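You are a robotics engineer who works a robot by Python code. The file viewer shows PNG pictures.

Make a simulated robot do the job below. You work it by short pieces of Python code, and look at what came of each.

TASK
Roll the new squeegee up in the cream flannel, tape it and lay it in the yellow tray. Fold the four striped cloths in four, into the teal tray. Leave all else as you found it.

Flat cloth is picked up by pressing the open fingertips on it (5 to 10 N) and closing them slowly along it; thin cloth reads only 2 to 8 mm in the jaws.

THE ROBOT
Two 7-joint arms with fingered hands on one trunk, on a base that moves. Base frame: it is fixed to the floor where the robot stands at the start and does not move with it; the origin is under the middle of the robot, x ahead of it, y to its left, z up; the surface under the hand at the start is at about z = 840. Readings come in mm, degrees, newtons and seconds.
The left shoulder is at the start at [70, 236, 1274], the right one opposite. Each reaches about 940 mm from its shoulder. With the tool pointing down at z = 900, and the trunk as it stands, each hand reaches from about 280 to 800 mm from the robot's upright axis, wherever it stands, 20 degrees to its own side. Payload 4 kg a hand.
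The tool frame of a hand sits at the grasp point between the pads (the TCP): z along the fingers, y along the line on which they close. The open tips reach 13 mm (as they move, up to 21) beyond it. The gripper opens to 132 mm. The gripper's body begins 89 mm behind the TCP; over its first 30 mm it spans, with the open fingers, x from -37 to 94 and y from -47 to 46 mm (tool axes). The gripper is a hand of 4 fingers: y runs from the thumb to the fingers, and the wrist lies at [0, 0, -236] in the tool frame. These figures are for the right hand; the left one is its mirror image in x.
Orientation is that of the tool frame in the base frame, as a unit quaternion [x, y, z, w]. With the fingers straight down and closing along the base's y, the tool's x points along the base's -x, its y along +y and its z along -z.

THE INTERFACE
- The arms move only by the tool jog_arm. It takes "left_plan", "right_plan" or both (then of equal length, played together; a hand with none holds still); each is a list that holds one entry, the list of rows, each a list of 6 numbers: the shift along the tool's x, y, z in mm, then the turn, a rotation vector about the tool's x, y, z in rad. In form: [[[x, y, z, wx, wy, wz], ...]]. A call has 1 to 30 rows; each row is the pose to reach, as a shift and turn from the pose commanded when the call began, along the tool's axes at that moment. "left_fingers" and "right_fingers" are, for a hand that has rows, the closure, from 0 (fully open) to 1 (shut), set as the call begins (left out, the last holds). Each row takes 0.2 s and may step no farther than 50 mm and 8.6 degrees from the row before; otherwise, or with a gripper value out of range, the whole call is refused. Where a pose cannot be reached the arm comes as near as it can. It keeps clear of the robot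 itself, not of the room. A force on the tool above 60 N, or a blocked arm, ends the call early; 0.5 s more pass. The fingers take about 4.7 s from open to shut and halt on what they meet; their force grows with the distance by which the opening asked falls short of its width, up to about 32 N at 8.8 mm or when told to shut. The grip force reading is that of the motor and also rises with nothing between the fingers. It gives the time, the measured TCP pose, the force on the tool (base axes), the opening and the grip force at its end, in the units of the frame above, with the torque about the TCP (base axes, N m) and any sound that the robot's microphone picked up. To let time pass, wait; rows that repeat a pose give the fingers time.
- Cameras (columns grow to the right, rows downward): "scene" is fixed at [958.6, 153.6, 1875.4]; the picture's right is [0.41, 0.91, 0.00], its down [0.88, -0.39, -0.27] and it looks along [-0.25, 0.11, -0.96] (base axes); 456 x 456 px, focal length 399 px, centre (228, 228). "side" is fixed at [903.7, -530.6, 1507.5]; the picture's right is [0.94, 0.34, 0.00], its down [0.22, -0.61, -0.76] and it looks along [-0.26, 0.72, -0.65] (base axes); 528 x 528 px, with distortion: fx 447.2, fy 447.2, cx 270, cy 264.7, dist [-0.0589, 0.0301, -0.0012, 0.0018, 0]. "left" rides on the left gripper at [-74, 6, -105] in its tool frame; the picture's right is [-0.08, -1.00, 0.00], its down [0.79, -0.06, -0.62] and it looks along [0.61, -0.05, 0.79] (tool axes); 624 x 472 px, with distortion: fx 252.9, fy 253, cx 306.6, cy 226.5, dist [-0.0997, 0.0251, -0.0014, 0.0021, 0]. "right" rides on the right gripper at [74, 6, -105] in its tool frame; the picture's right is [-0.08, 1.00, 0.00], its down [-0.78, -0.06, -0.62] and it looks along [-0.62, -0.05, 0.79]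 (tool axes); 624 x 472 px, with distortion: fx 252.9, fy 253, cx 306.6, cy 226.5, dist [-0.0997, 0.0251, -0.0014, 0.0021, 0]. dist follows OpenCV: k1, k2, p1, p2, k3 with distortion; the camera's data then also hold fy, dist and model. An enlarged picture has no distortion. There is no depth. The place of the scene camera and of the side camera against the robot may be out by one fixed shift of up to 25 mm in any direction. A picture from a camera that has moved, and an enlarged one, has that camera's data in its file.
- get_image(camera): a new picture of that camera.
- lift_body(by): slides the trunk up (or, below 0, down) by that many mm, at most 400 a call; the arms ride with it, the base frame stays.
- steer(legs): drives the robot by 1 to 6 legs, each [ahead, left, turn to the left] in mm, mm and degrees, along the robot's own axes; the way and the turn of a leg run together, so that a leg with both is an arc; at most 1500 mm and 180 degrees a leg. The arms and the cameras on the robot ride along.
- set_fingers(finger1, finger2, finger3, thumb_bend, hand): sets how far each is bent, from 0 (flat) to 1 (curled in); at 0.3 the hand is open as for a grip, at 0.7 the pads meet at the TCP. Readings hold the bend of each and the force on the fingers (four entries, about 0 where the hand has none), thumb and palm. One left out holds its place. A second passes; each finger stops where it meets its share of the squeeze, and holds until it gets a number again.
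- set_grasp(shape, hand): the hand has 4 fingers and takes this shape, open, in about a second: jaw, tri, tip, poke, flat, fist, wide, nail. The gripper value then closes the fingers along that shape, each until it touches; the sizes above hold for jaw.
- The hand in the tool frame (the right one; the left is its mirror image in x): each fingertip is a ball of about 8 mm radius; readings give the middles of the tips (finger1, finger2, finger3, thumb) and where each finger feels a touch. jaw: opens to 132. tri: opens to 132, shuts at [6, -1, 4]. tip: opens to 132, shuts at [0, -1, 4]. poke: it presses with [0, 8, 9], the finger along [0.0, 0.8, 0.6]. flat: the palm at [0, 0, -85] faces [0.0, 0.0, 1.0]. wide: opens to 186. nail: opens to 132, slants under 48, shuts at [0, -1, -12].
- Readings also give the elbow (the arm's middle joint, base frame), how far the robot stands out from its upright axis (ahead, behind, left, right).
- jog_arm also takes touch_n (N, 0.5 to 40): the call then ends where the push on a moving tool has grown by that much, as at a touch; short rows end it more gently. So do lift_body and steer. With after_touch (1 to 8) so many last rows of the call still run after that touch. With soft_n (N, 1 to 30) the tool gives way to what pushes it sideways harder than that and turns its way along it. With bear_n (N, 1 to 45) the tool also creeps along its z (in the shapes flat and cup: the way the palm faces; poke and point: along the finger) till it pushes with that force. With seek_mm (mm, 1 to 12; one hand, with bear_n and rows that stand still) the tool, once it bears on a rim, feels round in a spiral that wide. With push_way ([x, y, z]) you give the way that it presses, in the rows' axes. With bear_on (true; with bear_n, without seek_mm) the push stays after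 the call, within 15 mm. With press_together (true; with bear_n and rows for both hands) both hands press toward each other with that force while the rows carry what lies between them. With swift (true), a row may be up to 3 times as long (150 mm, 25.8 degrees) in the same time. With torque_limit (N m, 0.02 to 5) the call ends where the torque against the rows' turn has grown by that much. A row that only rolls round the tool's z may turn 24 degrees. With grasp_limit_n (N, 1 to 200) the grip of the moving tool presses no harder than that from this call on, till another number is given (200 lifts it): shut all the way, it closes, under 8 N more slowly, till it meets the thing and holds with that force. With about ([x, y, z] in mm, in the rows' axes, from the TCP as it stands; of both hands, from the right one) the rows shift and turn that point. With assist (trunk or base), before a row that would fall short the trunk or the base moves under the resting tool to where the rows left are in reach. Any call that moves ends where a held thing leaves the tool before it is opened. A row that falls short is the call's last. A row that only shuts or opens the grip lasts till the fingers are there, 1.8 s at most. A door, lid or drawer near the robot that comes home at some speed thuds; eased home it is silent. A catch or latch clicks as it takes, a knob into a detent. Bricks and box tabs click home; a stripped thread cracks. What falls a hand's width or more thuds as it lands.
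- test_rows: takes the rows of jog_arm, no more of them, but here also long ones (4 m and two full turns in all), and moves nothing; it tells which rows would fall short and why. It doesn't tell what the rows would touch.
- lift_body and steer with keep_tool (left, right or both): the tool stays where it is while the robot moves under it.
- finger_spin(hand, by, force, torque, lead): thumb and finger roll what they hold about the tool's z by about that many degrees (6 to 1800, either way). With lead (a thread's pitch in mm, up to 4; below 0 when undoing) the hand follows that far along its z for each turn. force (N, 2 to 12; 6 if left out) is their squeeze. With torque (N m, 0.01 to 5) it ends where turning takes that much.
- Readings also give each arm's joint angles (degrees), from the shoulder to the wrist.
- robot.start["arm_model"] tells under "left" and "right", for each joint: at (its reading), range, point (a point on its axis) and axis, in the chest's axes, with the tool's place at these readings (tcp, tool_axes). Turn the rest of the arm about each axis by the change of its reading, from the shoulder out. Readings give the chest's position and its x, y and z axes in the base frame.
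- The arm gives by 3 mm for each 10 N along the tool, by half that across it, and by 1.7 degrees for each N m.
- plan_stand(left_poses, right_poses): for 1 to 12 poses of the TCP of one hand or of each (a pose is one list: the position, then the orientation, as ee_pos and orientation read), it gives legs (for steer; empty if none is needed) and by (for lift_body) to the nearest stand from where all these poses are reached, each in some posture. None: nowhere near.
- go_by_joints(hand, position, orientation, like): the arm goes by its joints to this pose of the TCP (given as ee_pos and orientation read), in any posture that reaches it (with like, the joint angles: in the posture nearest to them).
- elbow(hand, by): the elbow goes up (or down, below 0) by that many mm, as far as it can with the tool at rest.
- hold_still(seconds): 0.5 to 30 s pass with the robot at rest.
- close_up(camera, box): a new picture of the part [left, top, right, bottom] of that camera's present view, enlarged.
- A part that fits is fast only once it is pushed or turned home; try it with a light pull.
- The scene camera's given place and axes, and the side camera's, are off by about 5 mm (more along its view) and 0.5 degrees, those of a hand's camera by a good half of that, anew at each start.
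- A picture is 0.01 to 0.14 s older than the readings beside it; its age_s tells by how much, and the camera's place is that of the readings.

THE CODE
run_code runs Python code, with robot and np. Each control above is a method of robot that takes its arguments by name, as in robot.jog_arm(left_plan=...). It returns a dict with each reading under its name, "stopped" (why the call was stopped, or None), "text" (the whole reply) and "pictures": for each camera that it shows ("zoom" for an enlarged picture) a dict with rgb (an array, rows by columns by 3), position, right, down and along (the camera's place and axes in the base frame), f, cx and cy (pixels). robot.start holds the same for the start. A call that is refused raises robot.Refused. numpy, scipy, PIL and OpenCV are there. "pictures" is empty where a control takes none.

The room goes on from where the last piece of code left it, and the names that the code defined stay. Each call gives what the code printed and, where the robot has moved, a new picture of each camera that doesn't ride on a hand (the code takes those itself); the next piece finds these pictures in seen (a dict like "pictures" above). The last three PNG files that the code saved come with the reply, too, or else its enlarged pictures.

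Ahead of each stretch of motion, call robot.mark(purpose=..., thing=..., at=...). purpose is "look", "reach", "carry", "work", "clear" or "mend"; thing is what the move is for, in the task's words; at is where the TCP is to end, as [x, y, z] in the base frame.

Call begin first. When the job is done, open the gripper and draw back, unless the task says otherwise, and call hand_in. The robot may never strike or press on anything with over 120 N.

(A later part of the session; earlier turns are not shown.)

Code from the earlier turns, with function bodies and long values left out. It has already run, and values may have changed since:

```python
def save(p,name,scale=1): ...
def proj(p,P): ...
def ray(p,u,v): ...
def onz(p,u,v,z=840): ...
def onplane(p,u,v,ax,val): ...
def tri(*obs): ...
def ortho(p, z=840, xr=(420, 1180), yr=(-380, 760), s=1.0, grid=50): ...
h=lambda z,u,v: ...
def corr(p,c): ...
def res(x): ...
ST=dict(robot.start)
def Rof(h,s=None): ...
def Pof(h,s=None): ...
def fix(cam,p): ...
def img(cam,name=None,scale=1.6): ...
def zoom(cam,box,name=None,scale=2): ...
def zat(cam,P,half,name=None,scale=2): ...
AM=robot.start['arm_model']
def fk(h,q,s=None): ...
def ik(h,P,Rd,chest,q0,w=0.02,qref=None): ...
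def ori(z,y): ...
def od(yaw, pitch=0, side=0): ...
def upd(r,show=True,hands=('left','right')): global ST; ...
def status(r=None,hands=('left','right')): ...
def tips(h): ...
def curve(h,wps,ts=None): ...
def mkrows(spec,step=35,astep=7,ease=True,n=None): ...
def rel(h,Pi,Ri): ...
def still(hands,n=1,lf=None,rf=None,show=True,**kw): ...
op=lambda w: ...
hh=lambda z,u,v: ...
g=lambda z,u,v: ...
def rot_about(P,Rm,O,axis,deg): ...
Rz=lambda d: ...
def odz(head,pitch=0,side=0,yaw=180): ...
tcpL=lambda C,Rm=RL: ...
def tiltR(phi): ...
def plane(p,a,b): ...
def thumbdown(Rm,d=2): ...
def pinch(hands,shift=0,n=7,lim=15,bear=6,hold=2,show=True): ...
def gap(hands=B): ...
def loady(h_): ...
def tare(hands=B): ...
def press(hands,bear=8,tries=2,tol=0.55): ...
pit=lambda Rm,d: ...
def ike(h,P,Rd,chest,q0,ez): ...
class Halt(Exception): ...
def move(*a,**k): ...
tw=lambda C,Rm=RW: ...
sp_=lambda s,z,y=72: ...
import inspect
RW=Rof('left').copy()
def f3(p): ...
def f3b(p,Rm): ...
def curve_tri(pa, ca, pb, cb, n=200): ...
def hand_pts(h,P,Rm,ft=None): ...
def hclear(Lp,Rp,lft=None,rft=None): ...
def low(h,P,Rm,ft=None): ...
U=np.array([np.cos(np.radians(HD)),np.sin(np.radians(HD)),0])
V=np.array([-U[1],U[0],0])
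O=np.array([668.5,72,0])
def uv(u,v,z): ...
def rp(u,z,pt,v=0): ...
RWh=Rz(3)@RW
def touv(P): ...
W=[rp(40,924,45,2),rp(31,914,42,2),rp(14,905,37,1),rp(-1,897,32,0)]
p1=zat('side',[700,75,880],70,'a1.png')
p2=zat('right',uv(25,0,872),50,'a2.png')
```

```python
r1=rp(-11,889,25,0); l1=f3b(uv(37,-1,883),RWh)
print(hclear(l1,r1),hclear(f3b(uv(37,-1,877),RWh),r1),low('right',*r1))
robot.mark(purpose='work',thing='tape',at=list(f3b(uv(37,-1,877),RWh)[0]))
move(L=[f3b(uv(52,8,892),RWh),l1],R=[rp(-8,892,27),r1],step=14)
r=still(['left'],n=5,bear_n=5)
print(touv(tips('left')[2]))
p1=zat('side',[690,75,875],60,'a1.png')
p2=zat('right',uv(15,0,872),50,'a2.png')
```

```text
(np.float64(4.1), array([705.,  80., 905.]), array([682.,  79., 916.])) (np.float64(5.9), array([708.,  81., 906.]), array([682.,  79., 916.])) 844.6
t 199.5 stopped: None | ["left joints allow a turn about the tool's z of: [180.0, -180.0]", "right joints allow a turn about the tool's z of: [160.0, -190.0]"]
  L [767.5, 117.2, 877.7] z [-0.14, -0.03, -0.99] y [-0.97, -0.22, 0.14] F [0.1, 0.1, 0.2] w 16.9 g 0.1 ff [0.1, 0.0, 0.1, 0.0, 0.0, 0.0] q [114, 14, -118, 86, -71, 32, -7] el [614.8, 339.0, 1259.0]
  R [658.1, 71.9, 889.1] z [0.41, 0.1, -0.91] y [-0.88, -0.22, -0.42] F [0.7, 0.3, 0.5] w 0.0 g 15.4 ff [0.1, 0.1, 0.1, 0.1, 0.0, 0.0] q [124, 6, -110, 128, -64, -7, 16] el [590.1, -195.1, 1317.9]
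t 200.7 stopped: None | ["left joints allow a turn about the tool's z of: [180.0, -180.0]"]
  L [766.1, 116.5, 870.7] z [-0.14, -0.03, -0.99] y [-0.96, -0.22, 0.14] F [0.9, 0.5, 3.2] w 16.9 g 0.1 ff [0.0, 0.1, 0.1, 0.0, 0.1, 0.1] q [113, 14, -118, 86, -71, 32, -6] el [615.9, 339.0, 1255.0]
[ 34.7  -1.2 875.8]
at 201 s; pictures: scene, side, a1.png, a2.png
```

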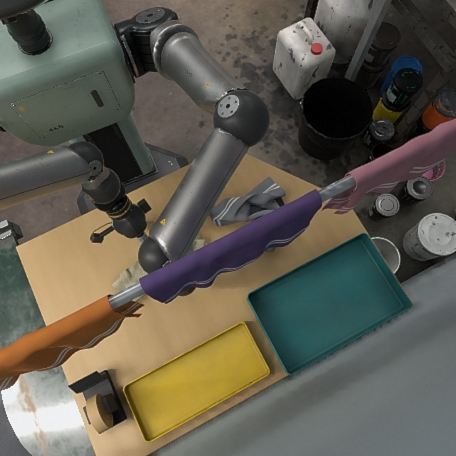

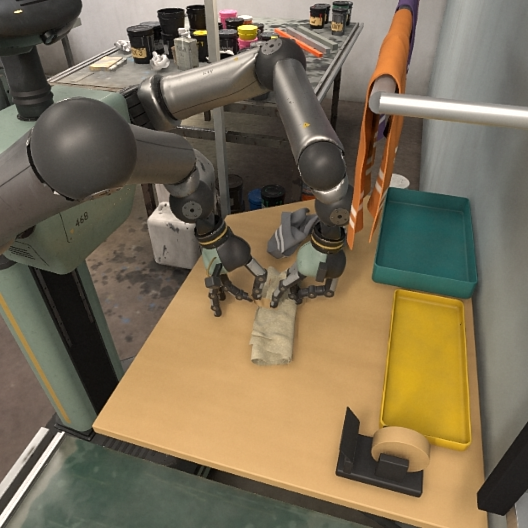

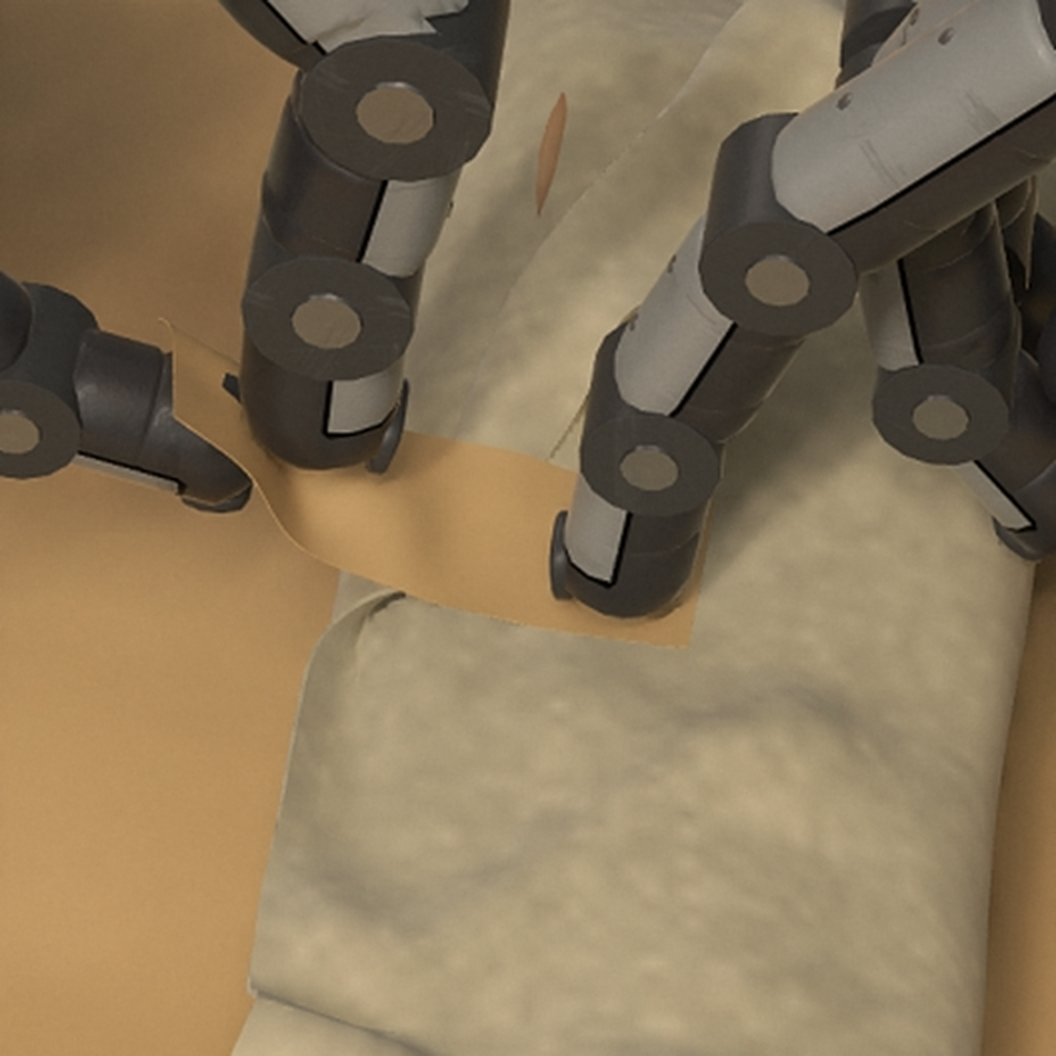

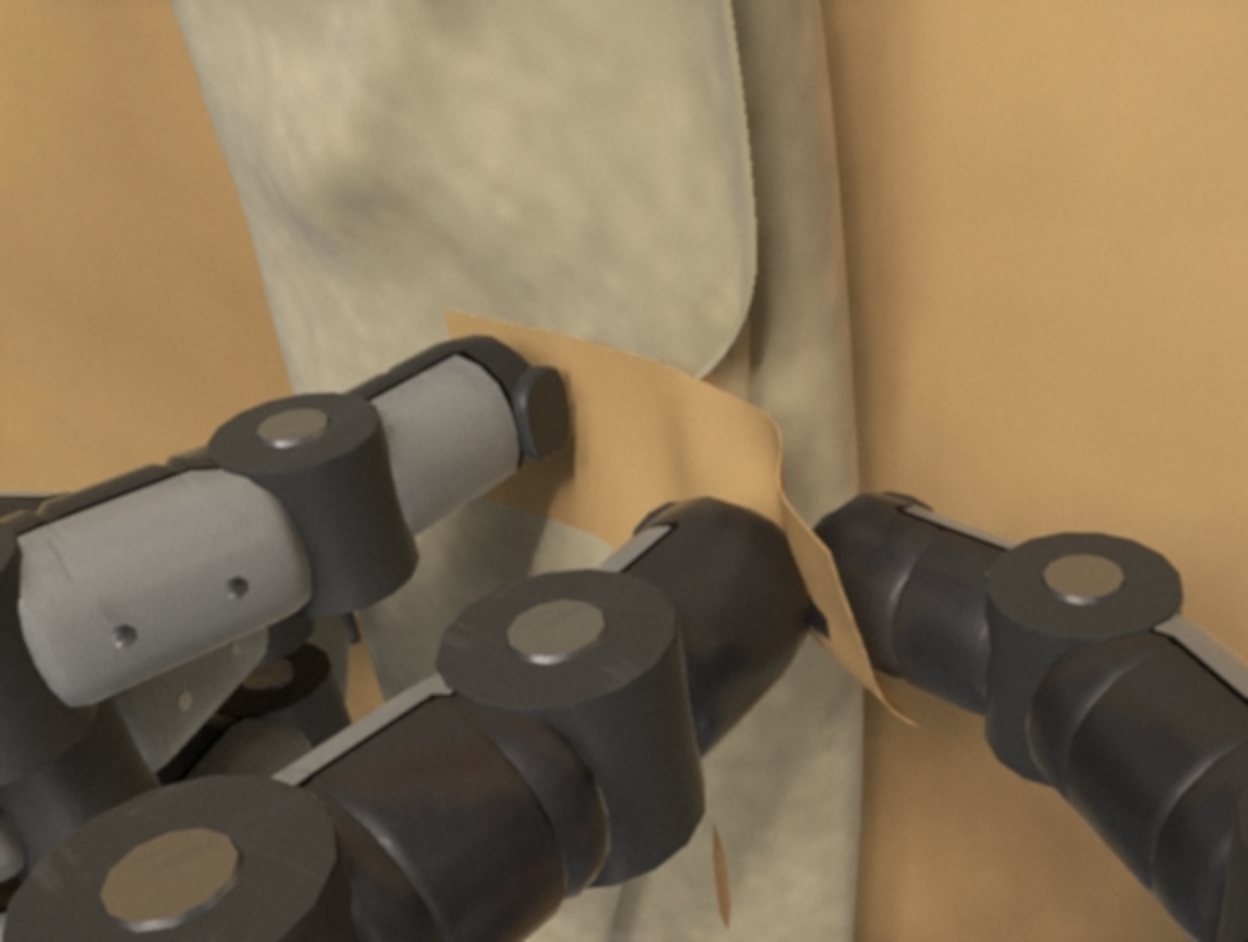

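```python
still(['left'],n=2,bear_n=6,bear_on=True)
robot.mark(purpose='work',thing='tape',at=list(rp(-22,887,22)[0]))
move(R=[rp(-13,889,25),rp(-22,887,22)],rf=op(22),n=6)
status()
p1=zat('side',[675,72,875],60,'a1.png')
p2=zat('right',uv(5,0,872),50,'a2.png')
```

```text
t 201.4 stopped: None | ["left joints allow a turn about the tool's z of: [180.0, -180.0]"]
  L [766.1, 116.4, 869.4] z [-0.14, -0.04, -0.99] y [-0.96, -0.22, 0.15] F [1.3, 1.1, 5.2] w 16.9 g 0.1 ff [0.0, 0.1, 0.0, 0.0, 0.1, 0.0] q [113, 14, -118, 86, -71, 32, -7] el [616.9, 338.9, 1253.8]
t 202.7 stopped: None | ["right joints allow a turn about the tool's z of: [160.0, -190.0]"]
  R [646.1, 69.6, 886.8] z [0.37, 0.09, -0.92] y [-0.9, -0.22, -0.38] F [0.0, 0.2, 0.3] w 23.6 g 0.1 ff [0.0, 0.0, 0.0, 0.1, 0.1, 0.1] q [123, 6, -110, 128, -64, -5, 17] el [590.0, -195.9, 1316.9]
t 202.7 stopped: None | ["right joints allow a turn about the tool's z of: [160.0, -190.0]"]
  L [766.2, 116.5, 868.6] z [-0.14, -0.04, -0.99] y [-0.96, -0.22, 0.15] F [1.1, 0.3, 5.6] w 16.9 g 0.0 ff [0.0, 0.0, 0.0, 0.1, 0.0, 0.0] q [112, 14, -118, 86, -71, 32, -7] el [616.9, 340.1, 1253.1]
  R [646.1, 69.6, 886.8] z [0.37, 0.09, -0.92] y [-0.9, -0.22, -0.38] F [0.0, 0.2, 0.3] w 23.6 g 0.1 ff [0.0, 0.0, 0.0, 0.1, 0.1, 0.1] q [123, 6, -110, 128, -64, -5, 17] el [590.0, -195.9, 1316.9]
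at 203 s; pictures: scene, side, a1.png, a2.png
```

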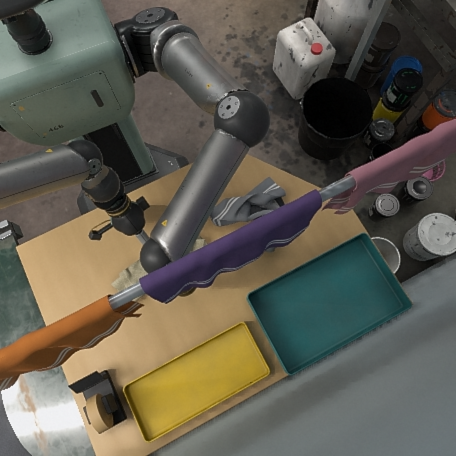

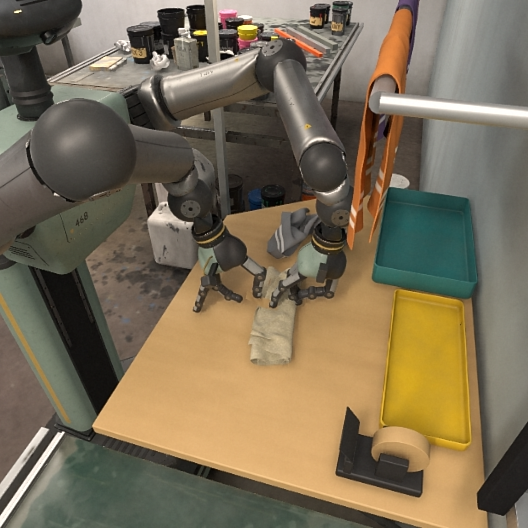

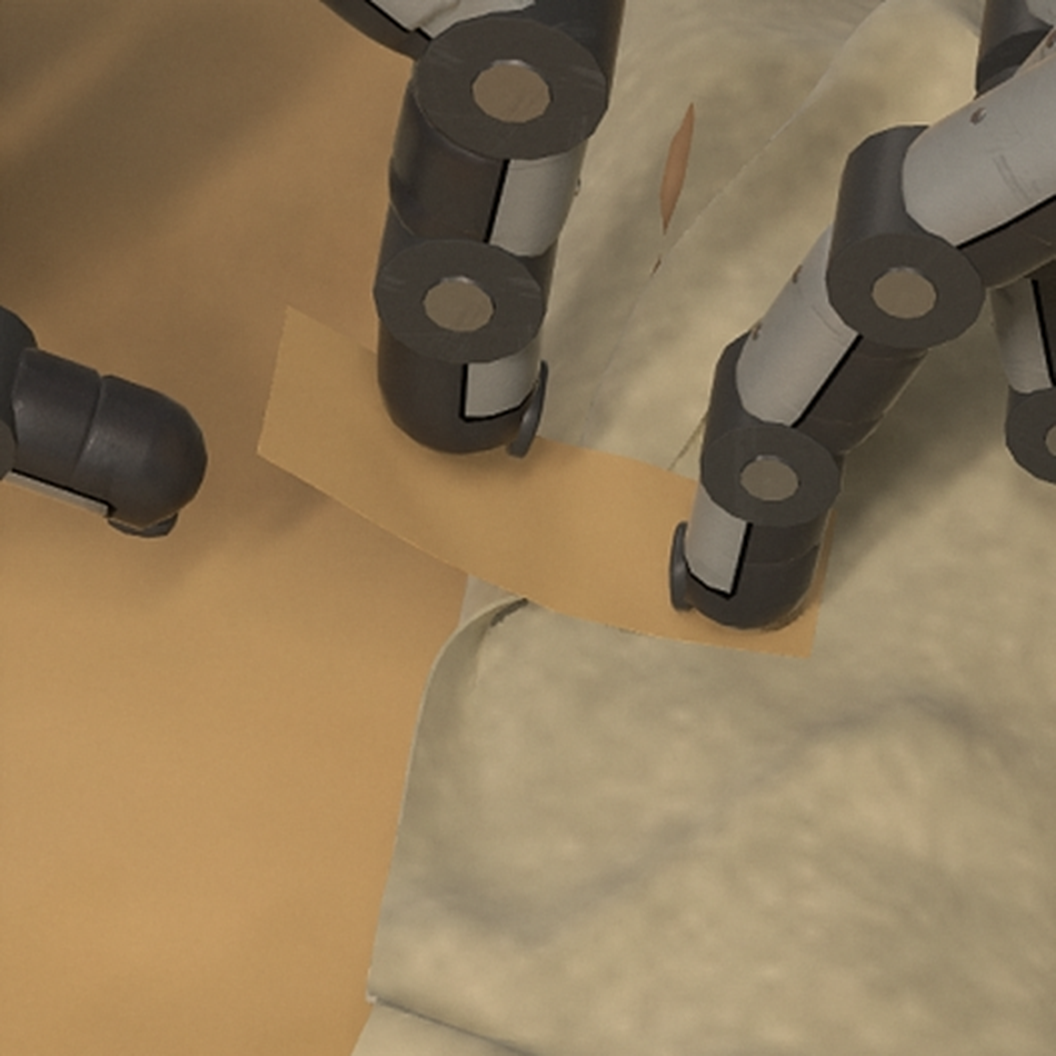

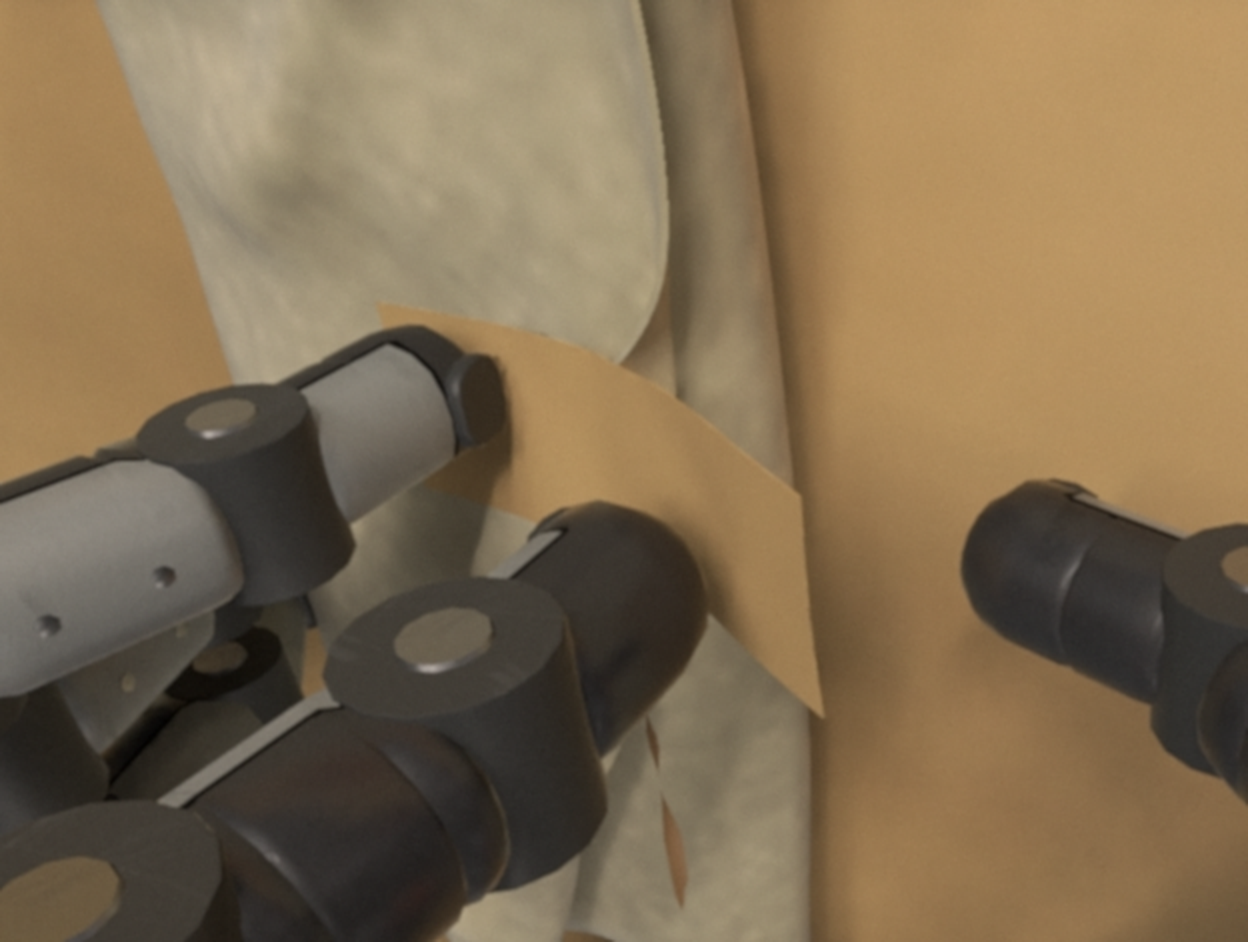

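```python
robot.mark(purpose='clear',thing='tape',at=[600,-150,990])
REST_R=(np.array([600,-150,990.]),odz(0,15))
move(R=[rp(-30,925,20),REST_R],step=45,rf=op(45))
p1=zat('side',[690,72,870],65,'a1.png')
p2=zat('scene',[690,72,870],65,'a2.png')
for z in (850,860): print('near side',[touv(onz(*hh(p1,u,v),z)) for u,v in [(340,600)]])
print(touv(tips('left')[2]))
```

```text
t 205.8 stopped: None | ['right hand out of reach, approached as far as the arm can: row 9 (row 9: joint 4, 5 at its end (1 is at the shoulder); short by 28.0 mm and 1.0 degrees)', "right joints allow a turn about the tool's z of: [160.0, -180.0]"]
  R [604.8, -105.3, 989.7] z [0.26, 0.01, -0.96] y [-0.96, -0.03, -0.26] F [-0.1, 0.1, 0.4] w 45.0 g 0.1 ff [0.0, 0.1, 0.0, 0.0, 0.1, 0.0] q [128, 41, -91, 144, -84, 20, 12] el [514.9, -392.8, 1306.0]
t 205.8 stopped: None | ['right hand out of reach, approached as far as the arm can: row 9 (row 9: joint 4, 5 at its end (1 is at the shoulder); short by 28.0 mm and 1.0 degrees)', "right joints allow a turn about the tool's z of: [160.0, -180.0]"]
  L [766.2, 116.2, 868.6] z [-0.14, -0.04, -0.99] y [-0.96, -0.22, 0.15] F [1.3, 0.8, 5.8] w 16.9 g 0.1 ff [0.0, 0.0, 0.0, 0.1, 0.1, 0.0] q [112, 14, -118, 86, -71, 32, -7] el [616.9, 340.0, 1252.1]
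  R [604.8, -105.3, 989.7] z [0.26, 0.01, -0.96] y [-0.96, -0.03, -0.26] F [-0.1, 0.1, 0.4] w 45.0 g 0.1 ff [0.0, 0.1, 0.0, 0.0, 0.1, 0.0] q [128, 41, -91, 144, -84, 20, 12] el [514.9, -392.8, 1306.0]
Traceback (most recent call last):
  File "code95", line 3, in <module>
    move(R=[rp(-30,925,20),REST_R],step=45,rf=op(45))
    ~~~~^^^^^^^^^^^^^^^^^^^^^^^^^^^^^^^^^^^^^^^^^^^^^
  File "code61", line 9, in move
    if bad: status(r); raise Halt(str(r['stopped']))
                       ^^^^^^^^^^^^^^^^^^^^^^^^^^^^^
Halt: None
at 206 s; pictures: scene, side
```

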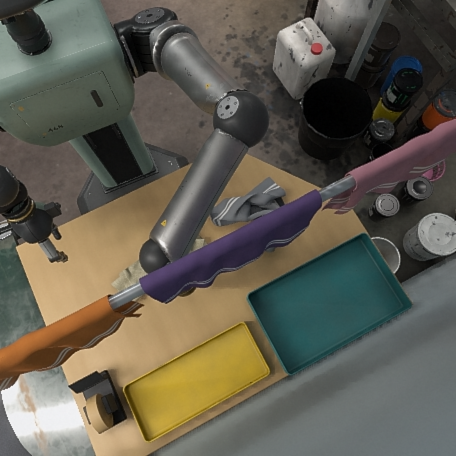

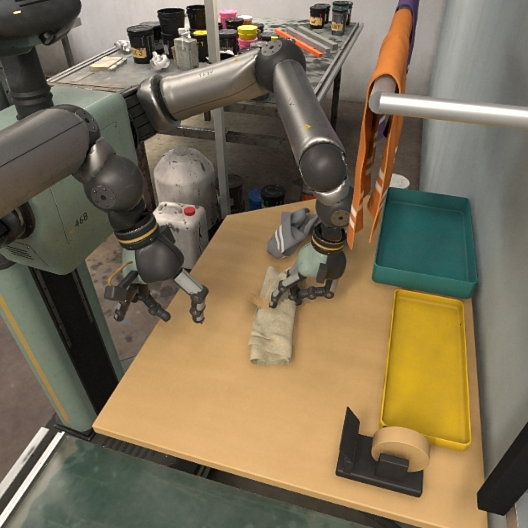

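```python
p1=zat('side',[685,72,870],60,'a1.png')
p2=zat('right',[685,72,870],70,'a2.png')
p3=zat('scene',[680,72,870],60,'a3.png')
```

```text
at 206 s; pictures: a1.png, a2.png, a3.png
```

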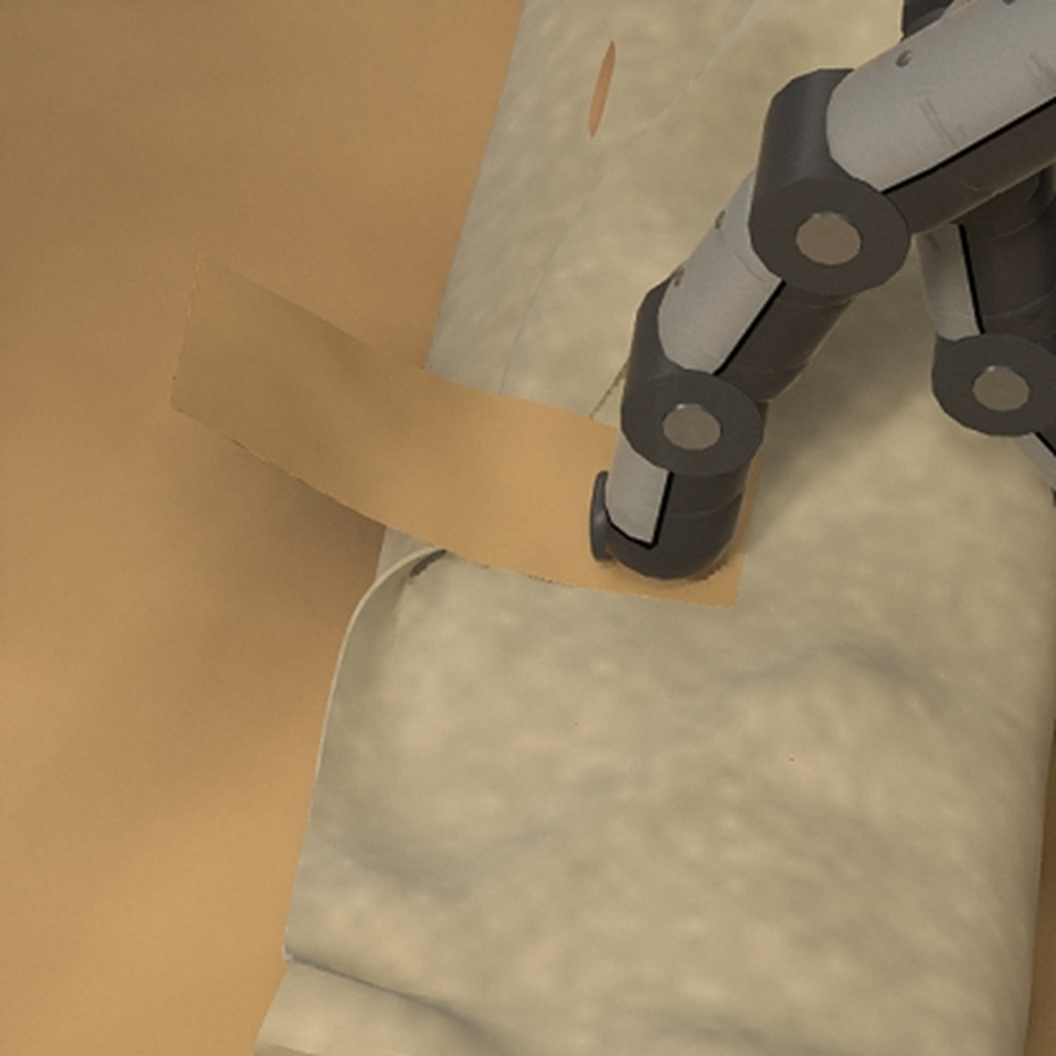

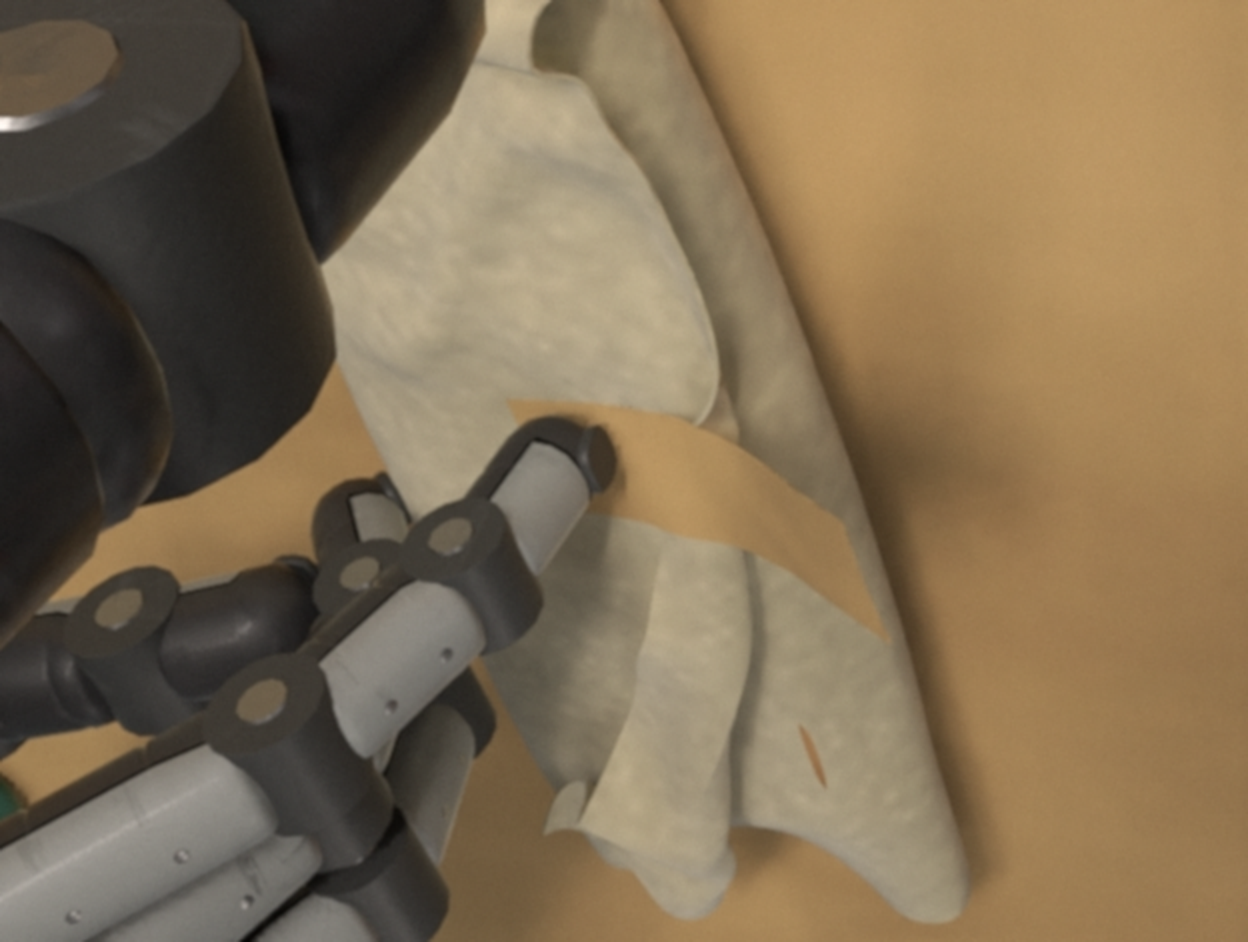

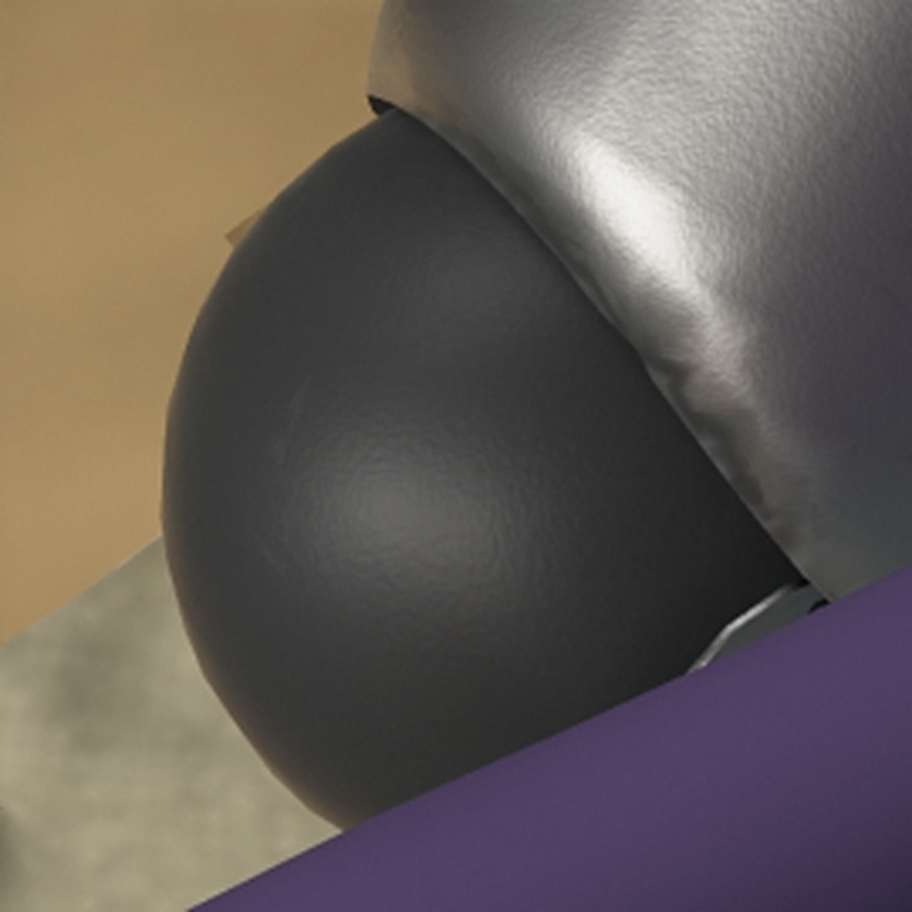

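```python
for nm,a,b in (('end R',(508,400),(737,607)),('tip R',(845,522),(170,405)),('tip L',(890,641),(203,255)),('hemR',(697,422),(445,552)),('hem L',(665,535),(592,415)),('fold L',(745,550),(500,395)),('wood1',(803,727),(594,137)),('wood2',(825,787),(613,42))):
    c,e=tri(hh(p2,*a),hh(p1,*b)); print(nm,touv(c),e)
for z in (845,850,855,860,865): print(z,'near side',[touv(onz(*hh(p1,u,v),z)) for u,v in [(520,20),(428,360),(380,560)]],'right',[touv(onz(*hh(p2,u,v),z)) for u,v in [(720,130),(815,370),(900,640)]])
print('far',[touv(onz(*hh(p1,u,v),850)) for u,v in [(1052,760),(1030,1000)]],[touv(onz(*hh(p2,u,v),852)) for u,v in [(335,350),(385,470),(520,740)]])
```

```text
end R [ 38.6  -9.8 863.7] [1.7, 1.7]
tip R [-25.1  -9.  888.5] [1.5, 1.5]
tip L [-24.8  14.8 889. ] [1.6, 1.6]
hemR [  5.2  -8.3 867.6] [1.5, 1.5]
hem L [ 19.5  15.6 867.4] [1.4, 1.4]
fold L [  8.2  20.8 865.2] [0.9, 0.9]
wood1 [ 14.3  67.4 862.8] [1.5, 1.5]
wood2 [ 14.9  83.3 863.5] [1.9, 1.9]
845 near side [array([  0.1, 109.5, 845. ]), array([ -3.9,  47.4, 845. ]), array([ -5.3,  13.7, 845. ])] right [array([ -4.2, -46.5, 845. ]), array([ -3.9,   0.7, 845. ]), array([  0.6,  63.6, 845. ])]
850 near side [array([  0.8, 103.9, 850. ]), array([ -3.1,  42.4, 850. ]), array([ -4.6,   8.8, 850. ])] right [array([ -7.3, -50.1, 850. ]), array([ -6.9,  -3.9, 850. ]), array([ -2.6,  57.7, 850. ])]
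855 near side [array([  1.5,  98.4, 855. ]), array([ -2.4,  37.3, 855. ]), array([ -3.9,   4. , 855. ])] right [array([-10.3, -53.7, 855. ]), array([-10. ,  -8.4, 855. ]), array([ -5.7,  51.9, 855. ])]
860 near side [array([  2.2,  92.8, 860. ]), array([ -1.7,  32.2, 860. ]), array([ -3.1,  -0.8, 860. ])] right [array([-13.3, -57.3, 860. ]), array([-13., -13., 860.]), array([ -8.8,  46. , 860. ])]
865 near side [array([  2.9,  87.3, 865. ]), array([ -1. ,  27.1, 865. ]), array([ -2.4,  -5.6, 865. ])] right [array([-16.3, -60.9, 865. ]), array([-16.1, -17.6, 865. ]), array([-11.9,  40.2, 865. ])]
far [array([ 75.1, -14.4, 850. ]), array([ 75. , -50.3, 850. ])] [array([ 74.8, -13.4, 852. ]), array([ 78.1,  14. , 852. ]), array([ 81.8,  85.1, 852. ])]
at 206 s; pictures: none, as the robot has not moved
```

```python
R4=Rz(1)@pit(RW,11)
robot.mark(purpose='work',thing='tape',at=list(f3b(uv(2,3,874),R4)[0]))
cur=touv(tips('left')[2])
for u_ in (20,9,1):
    c=touv(tips('left')[2])
    move(L=[f3b(uv(c[0]-3,2,882),R4),f3b(uv(u_,3,880),R4),f3b(uv(u_,3,875),R4)],n=3 if u_<20 else 4,show=False)
    still(['left'],n=4,bear_n=6,show=False)
    print(touv(tips('left')[2]),ST['left_force'] if 'left_force' in ST else '')
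status()
p1=zat('side',[680,72,865],60,'a1.png')
p2=zat('right',[680,72,865],70,'a2.png')
```

```text
[ 18.8   2.  874.9] 
[  7.7   3.4 874. ] 
[  0.6   3.4 873. ] 
t 211.8 stopped: None | ["left joints allow a turn about the tool's z of: [190.0, -170.0]"]
  L [732.1, 110.6, 881.2] z [0.06, -0.01, -1.0] y [-0.98, -0.18, -0.05] F [0.0, 0.3, 5.3] w 16.7 g 0.1 ff [0.0, 0.0, 0.0, 0.1, 0.0, 0.1] q [116, 19, -113, 105, -69, 16, 6] el [603.0, 371.0, 1269.9]
  R [604.9, -105.3, 989.6] z [0.26, 0.01, -0.96] y [-0.96, -0.03, -0.26] F [0.0, 0.3, 0.3] w 45.0 g 0.0 ff [0.0, 0.0, 0.1, 0.1, 0.0, 0.0] q [128, 41, -92, 144, -84, 20, 12] el [514.9, -392.8, 1306.0]
at 212 s; pictures: scene, side, a1.png, a2.png
```

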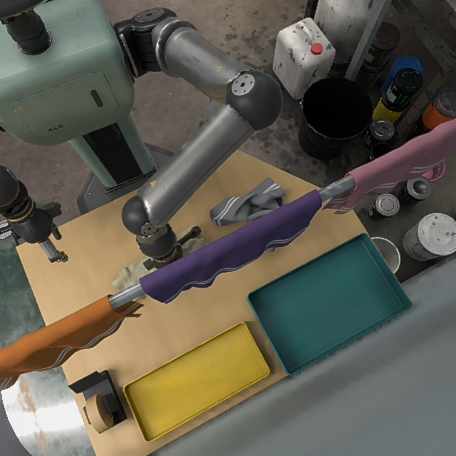

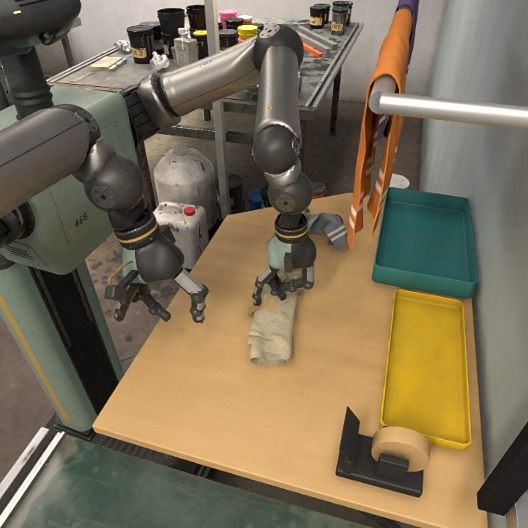

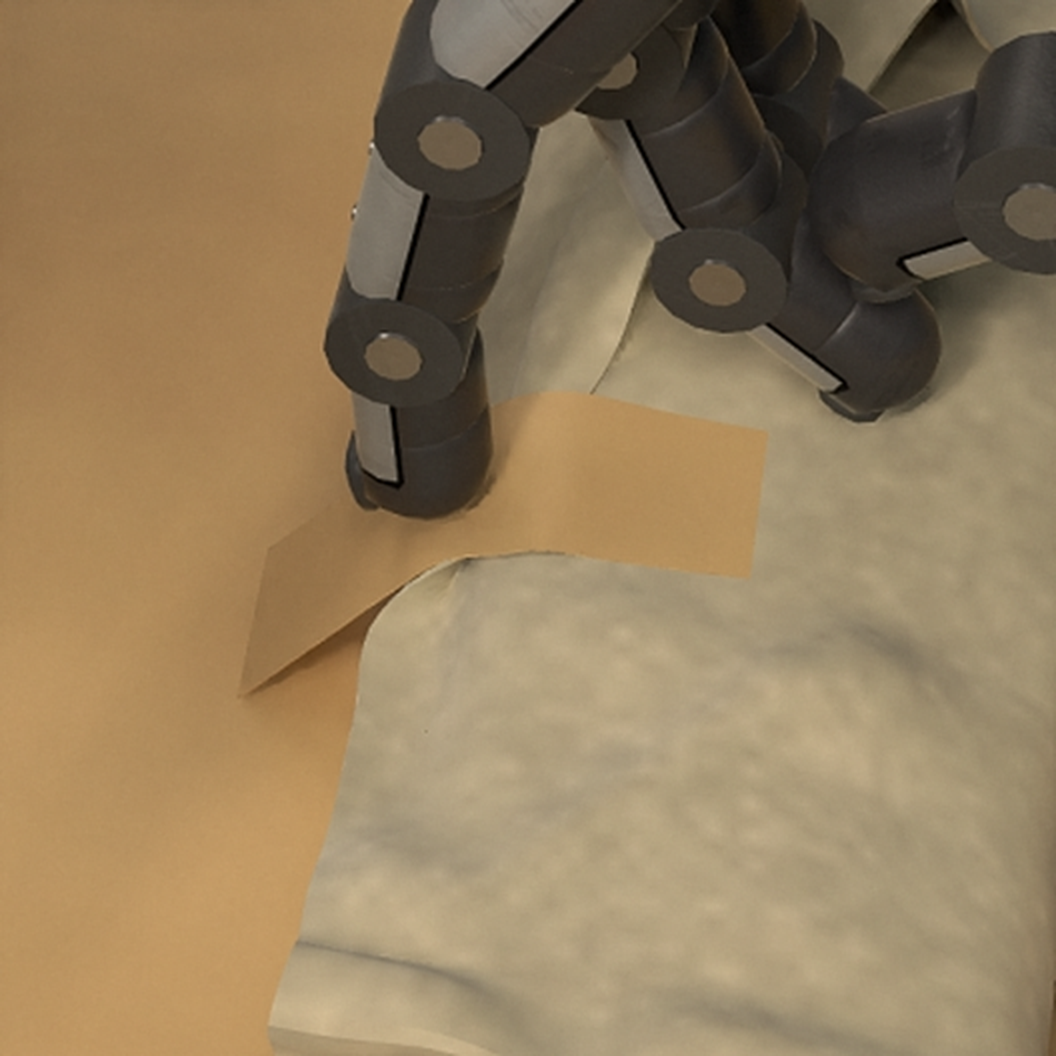

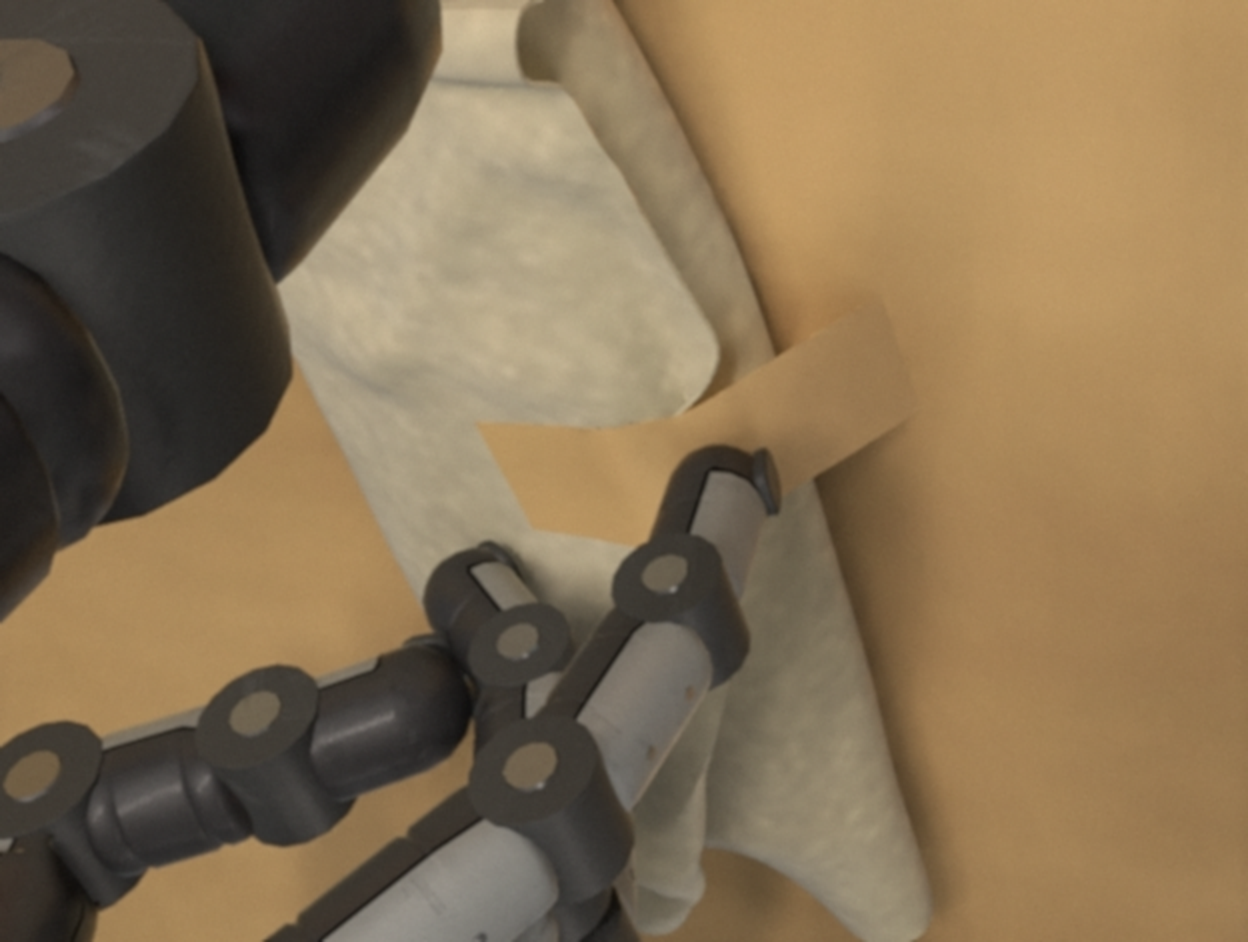

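```python
for nm,a,b in (('end R',(475,423),(750,577)),('tip R',(880,293),(240,697)),('tip L',(918,410),(270,547)),('corner R',(678,415),(465,558))):
    c,e=tri(hh(p2,*a),hh(p1,*b)); print(nm,touv(c),e)
print('right',[touv(onz(*hh(p2,u,v),846)) for u,v in [(660,80),(765,320),(850,600),(905,800)]])
print('far',[touv(onz(*hh(p1,u,v),850)) for u,v in [(1052,1000)]],[touv(onz(*hh(p2,u,v),852)) for u,v in [(290,350),(350,470),(415,585)]])
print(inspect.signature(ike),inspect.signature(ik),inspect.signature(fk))
print([k for k in ST.keys()])
```

```text
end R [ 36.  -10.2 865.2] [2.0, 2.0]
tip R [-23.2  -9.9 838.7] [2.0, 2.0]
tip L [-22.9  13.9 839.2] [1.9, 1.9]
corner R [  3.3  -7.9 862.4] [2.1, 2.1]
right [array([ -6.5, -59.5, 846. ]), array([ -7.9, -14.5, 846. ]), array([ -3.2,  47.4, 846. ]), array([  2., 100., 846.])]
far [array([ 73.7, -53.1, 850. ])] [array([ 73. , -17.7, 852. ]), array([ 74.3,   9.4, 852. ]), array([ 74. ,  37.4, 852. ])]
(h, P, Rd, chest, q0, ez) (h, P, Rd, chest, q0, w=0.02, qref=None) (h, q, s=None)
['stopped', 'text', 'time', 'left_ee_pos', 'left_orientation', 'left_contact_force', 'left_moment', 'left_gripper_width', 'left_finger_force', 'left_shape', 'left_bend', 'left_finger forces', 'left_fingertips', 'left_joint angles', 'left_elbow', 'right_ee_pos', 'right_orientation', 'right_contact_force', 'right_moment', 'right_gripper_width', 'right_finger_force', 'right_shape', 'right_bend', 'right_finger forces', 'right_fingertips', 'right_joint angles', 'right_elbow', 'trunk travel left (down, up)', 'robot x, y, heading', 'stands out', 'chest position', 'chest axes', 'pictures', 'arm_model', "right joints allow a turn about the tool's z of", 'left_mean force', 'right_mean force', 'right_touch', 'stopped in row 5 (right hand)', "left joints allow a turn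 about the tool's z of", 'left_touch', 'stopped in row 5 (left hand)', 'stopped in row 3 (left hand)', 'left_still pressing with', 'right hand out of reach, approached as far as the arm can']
at 212 s; pictures: none, as the robot has not moved
```

```python
for k in ('stands out','trunk travel left (down, up)','chest position','chest axes','robot x, y, heading'): print(k,ST[k])
import dis
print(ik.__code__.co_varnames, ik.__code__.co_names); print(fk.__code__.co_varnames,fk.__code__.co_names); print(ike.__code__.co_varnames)
q=np.array(ST['left_joint angles'],float)
o=fk('left',q); print(type(o),[np.shape(x) for x in o]); print(o)
```

```text
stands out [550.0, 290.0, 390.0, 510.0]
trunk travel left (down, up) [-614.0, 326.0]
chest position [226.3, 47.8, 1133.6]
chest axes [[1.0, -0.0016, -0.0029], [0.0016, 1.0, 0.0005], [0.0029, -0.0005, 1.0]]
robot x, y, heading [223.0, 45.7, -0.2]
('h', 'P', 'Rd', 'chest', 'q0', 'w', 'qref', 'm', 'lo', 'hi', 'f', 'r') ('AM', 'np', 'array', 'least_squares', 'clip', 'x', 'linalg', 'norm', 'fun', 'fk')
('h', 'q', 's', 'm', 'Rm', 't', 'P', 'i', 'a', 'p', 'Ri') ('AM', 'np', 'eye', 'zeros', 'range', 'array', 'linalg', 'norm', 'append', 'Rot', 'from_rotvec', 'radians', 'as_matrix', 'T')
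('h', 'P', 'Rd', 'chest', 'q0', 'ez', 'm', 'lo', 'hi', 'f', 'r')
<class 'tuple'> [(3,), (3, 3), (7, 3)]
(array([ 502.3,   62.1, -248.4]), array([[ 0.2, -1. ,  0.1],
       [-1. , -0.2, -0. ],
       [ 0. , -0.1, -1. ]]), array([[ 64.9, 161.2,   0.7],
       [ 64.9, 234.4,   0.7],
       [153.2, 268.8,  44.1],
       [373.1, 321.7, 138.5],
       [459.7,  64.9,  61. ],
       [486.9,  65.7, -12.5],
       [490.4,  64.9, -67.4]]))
at 212 s; pictures: none, as the robot has not moved
```

```python
def arm(h,P,Rm,base,cz,q0=None):
    q0=np.array(ST[h+'_joint angles'],float) if q0 is None else q0
    Z=Rz(base[2]); c=np.array([base[0],base[1],cz])+Z@np.array([3.3,2,0])
    r=ik(h,Z.T@(np.array(P,float)-c),Z.T@Rm,np.zeros(3),q0)
    q=r[0]; t,Rf,J=fk(h,q)
    return q,np.linalg.norm(Z@t+c-P).round(1),np.degrees(np.arccos(np.clip((np.trace((Z@Rf).T@Rm)-1)/2,-1,1))).round(1),J@Z.T+c
def top_at(J,x0=830,x1=890):
    pts=np.vstack([np.linspace(J[i],J[i+1],20) for i in range(1,6)])
    m=(pts[:,0]>x0-50)&(pts[:,0]<x1+50)
    return (pts[m][pts[m][:,2].argmax()]).round() if m.any() else None
PT=np.array([1003,52,862.]); RTray=pit(odz(3,0),-2.5)
print(AM['left'].keys() if hasattr(AM['left'],'keys') else type(AM['left']))
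for base in ((223,46,0),(290,46,0),(300,0,0),(280,0,-10),(250,20,-20),(280,-60,0)):
    for cz in (1134,1075):
        q,e,a,J=arm('left',PT,RTray,base,cz); print(base,cz,q.round(),e,a,'elbow',J[3].round(),'top',top_at(J))
```

```text
dict_keys(['at', 'range', 'point', 'axis', 'slides', 'tcp', 'tool_axes'])
(223, 46, 0) 1134 [ 100.  -15. -145.   25.  -56.   54.  -30.] 48.1 9.8 elbow [ 621.  174. 1168.] top [ 781.   98. 1149.]
(223, 46, 0) 1075 [ 106.  -15. -145.   28.  -58.   57.  -30.] 49.3 10.3 elbow [ 617.  176. 1143.] top [ 790.   92. 1133.]
(290, 46, 0) 1134 [ 102.  -17. -145.   29.  -62.   57.  -31.] 18.0 3.8 elbow [ 683.  164. 1179.] top [ 786.  108. 1163.]
(290, 46, 0) 1075 [ 108.  -16. -145.   32.  -64.   60.  -32.] 20.2 4.4 elbow [ 677.  168. 1157.] top [ 780.  109. 1147.]
(300, 0, 0) 1134 [ 102.  -14. -145.   30.  -66.   57.  -37.] 7.9 1.7 elbow [ 699.  138. 1181.] top [ 792.   93. 1167.]
(300, 0, 0) 1075 [ 109.  -13. -145.   33.  -69.   60.  -39.] 10.8 2.4 elbow [ 693.  141. 1160.] top [ 785.   94. 1151.]
(280, 0, -10) 1134 [ 105.   -0. -145.   38.  -66.   54.  -35.] 0.1 0.0 elbow [ 722.  143. 1201.] top [ 786.  108. 1186.]
(280, 0, -10) 1075 [ 108.   -2. -145.   32.  -76.   58.  -45.] 2.6 0.5 elbow [ 715.  130. 1159.] top [ 781.   97. 1154.]
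(250, 20, -20) 1134 [ 107.   12. -145.   43.  -66.   50.  -34.] 0.0 0.0 elbow [ 729.  153. 1210.] top [ 792.  117. 1195.]
(250, 20, -20) 1075 [ 107.    8. -145.   31.  -80.   55.  -48.] 0.9 0.0 elbow [ 722.  129. 1156.] top [ 788.   96. 1153.]
(280, -60, 0) 1134 [ 101.   -8. -145.   29.  -67.   55.  -44.] 11.2 2.4 elbow [ 687.  108. 1178.] top [ 784.   72. 1165.]
(280, -60, 0) 1075 [ 108.   -8. -145.   31.  -71.   58.  -46.] 14.3 3.1 elbow [ 681.  111. 1156.] top [ 792.   68. 1148.]
at 212 s; pictures: none, as the robot has not moved
```

```python
ps=zoom('scene',[0,60,260,320],'a1.png')
pd=zoom('side',[0,300,228,528],'a2.png')
print(AM['left']['range'],AM['right']['range'])
```

```text
[[-66.0, 170.0], [-23.0, 147.0], [-147.0, 147.0], [2.0, 144.0], [-84.0, 84.0], [-115.0, 115.0], [-172.0, 172.0]] [[-66.0, 170.0], [-23.0, 147.0], [-147.0, 147.0], [2.0, 144.0], [-84.0, 84.0], [-115.0, 115.0], [-172.0, 172.0]]
at 212 s; pictures: a1.png, a2.png
```

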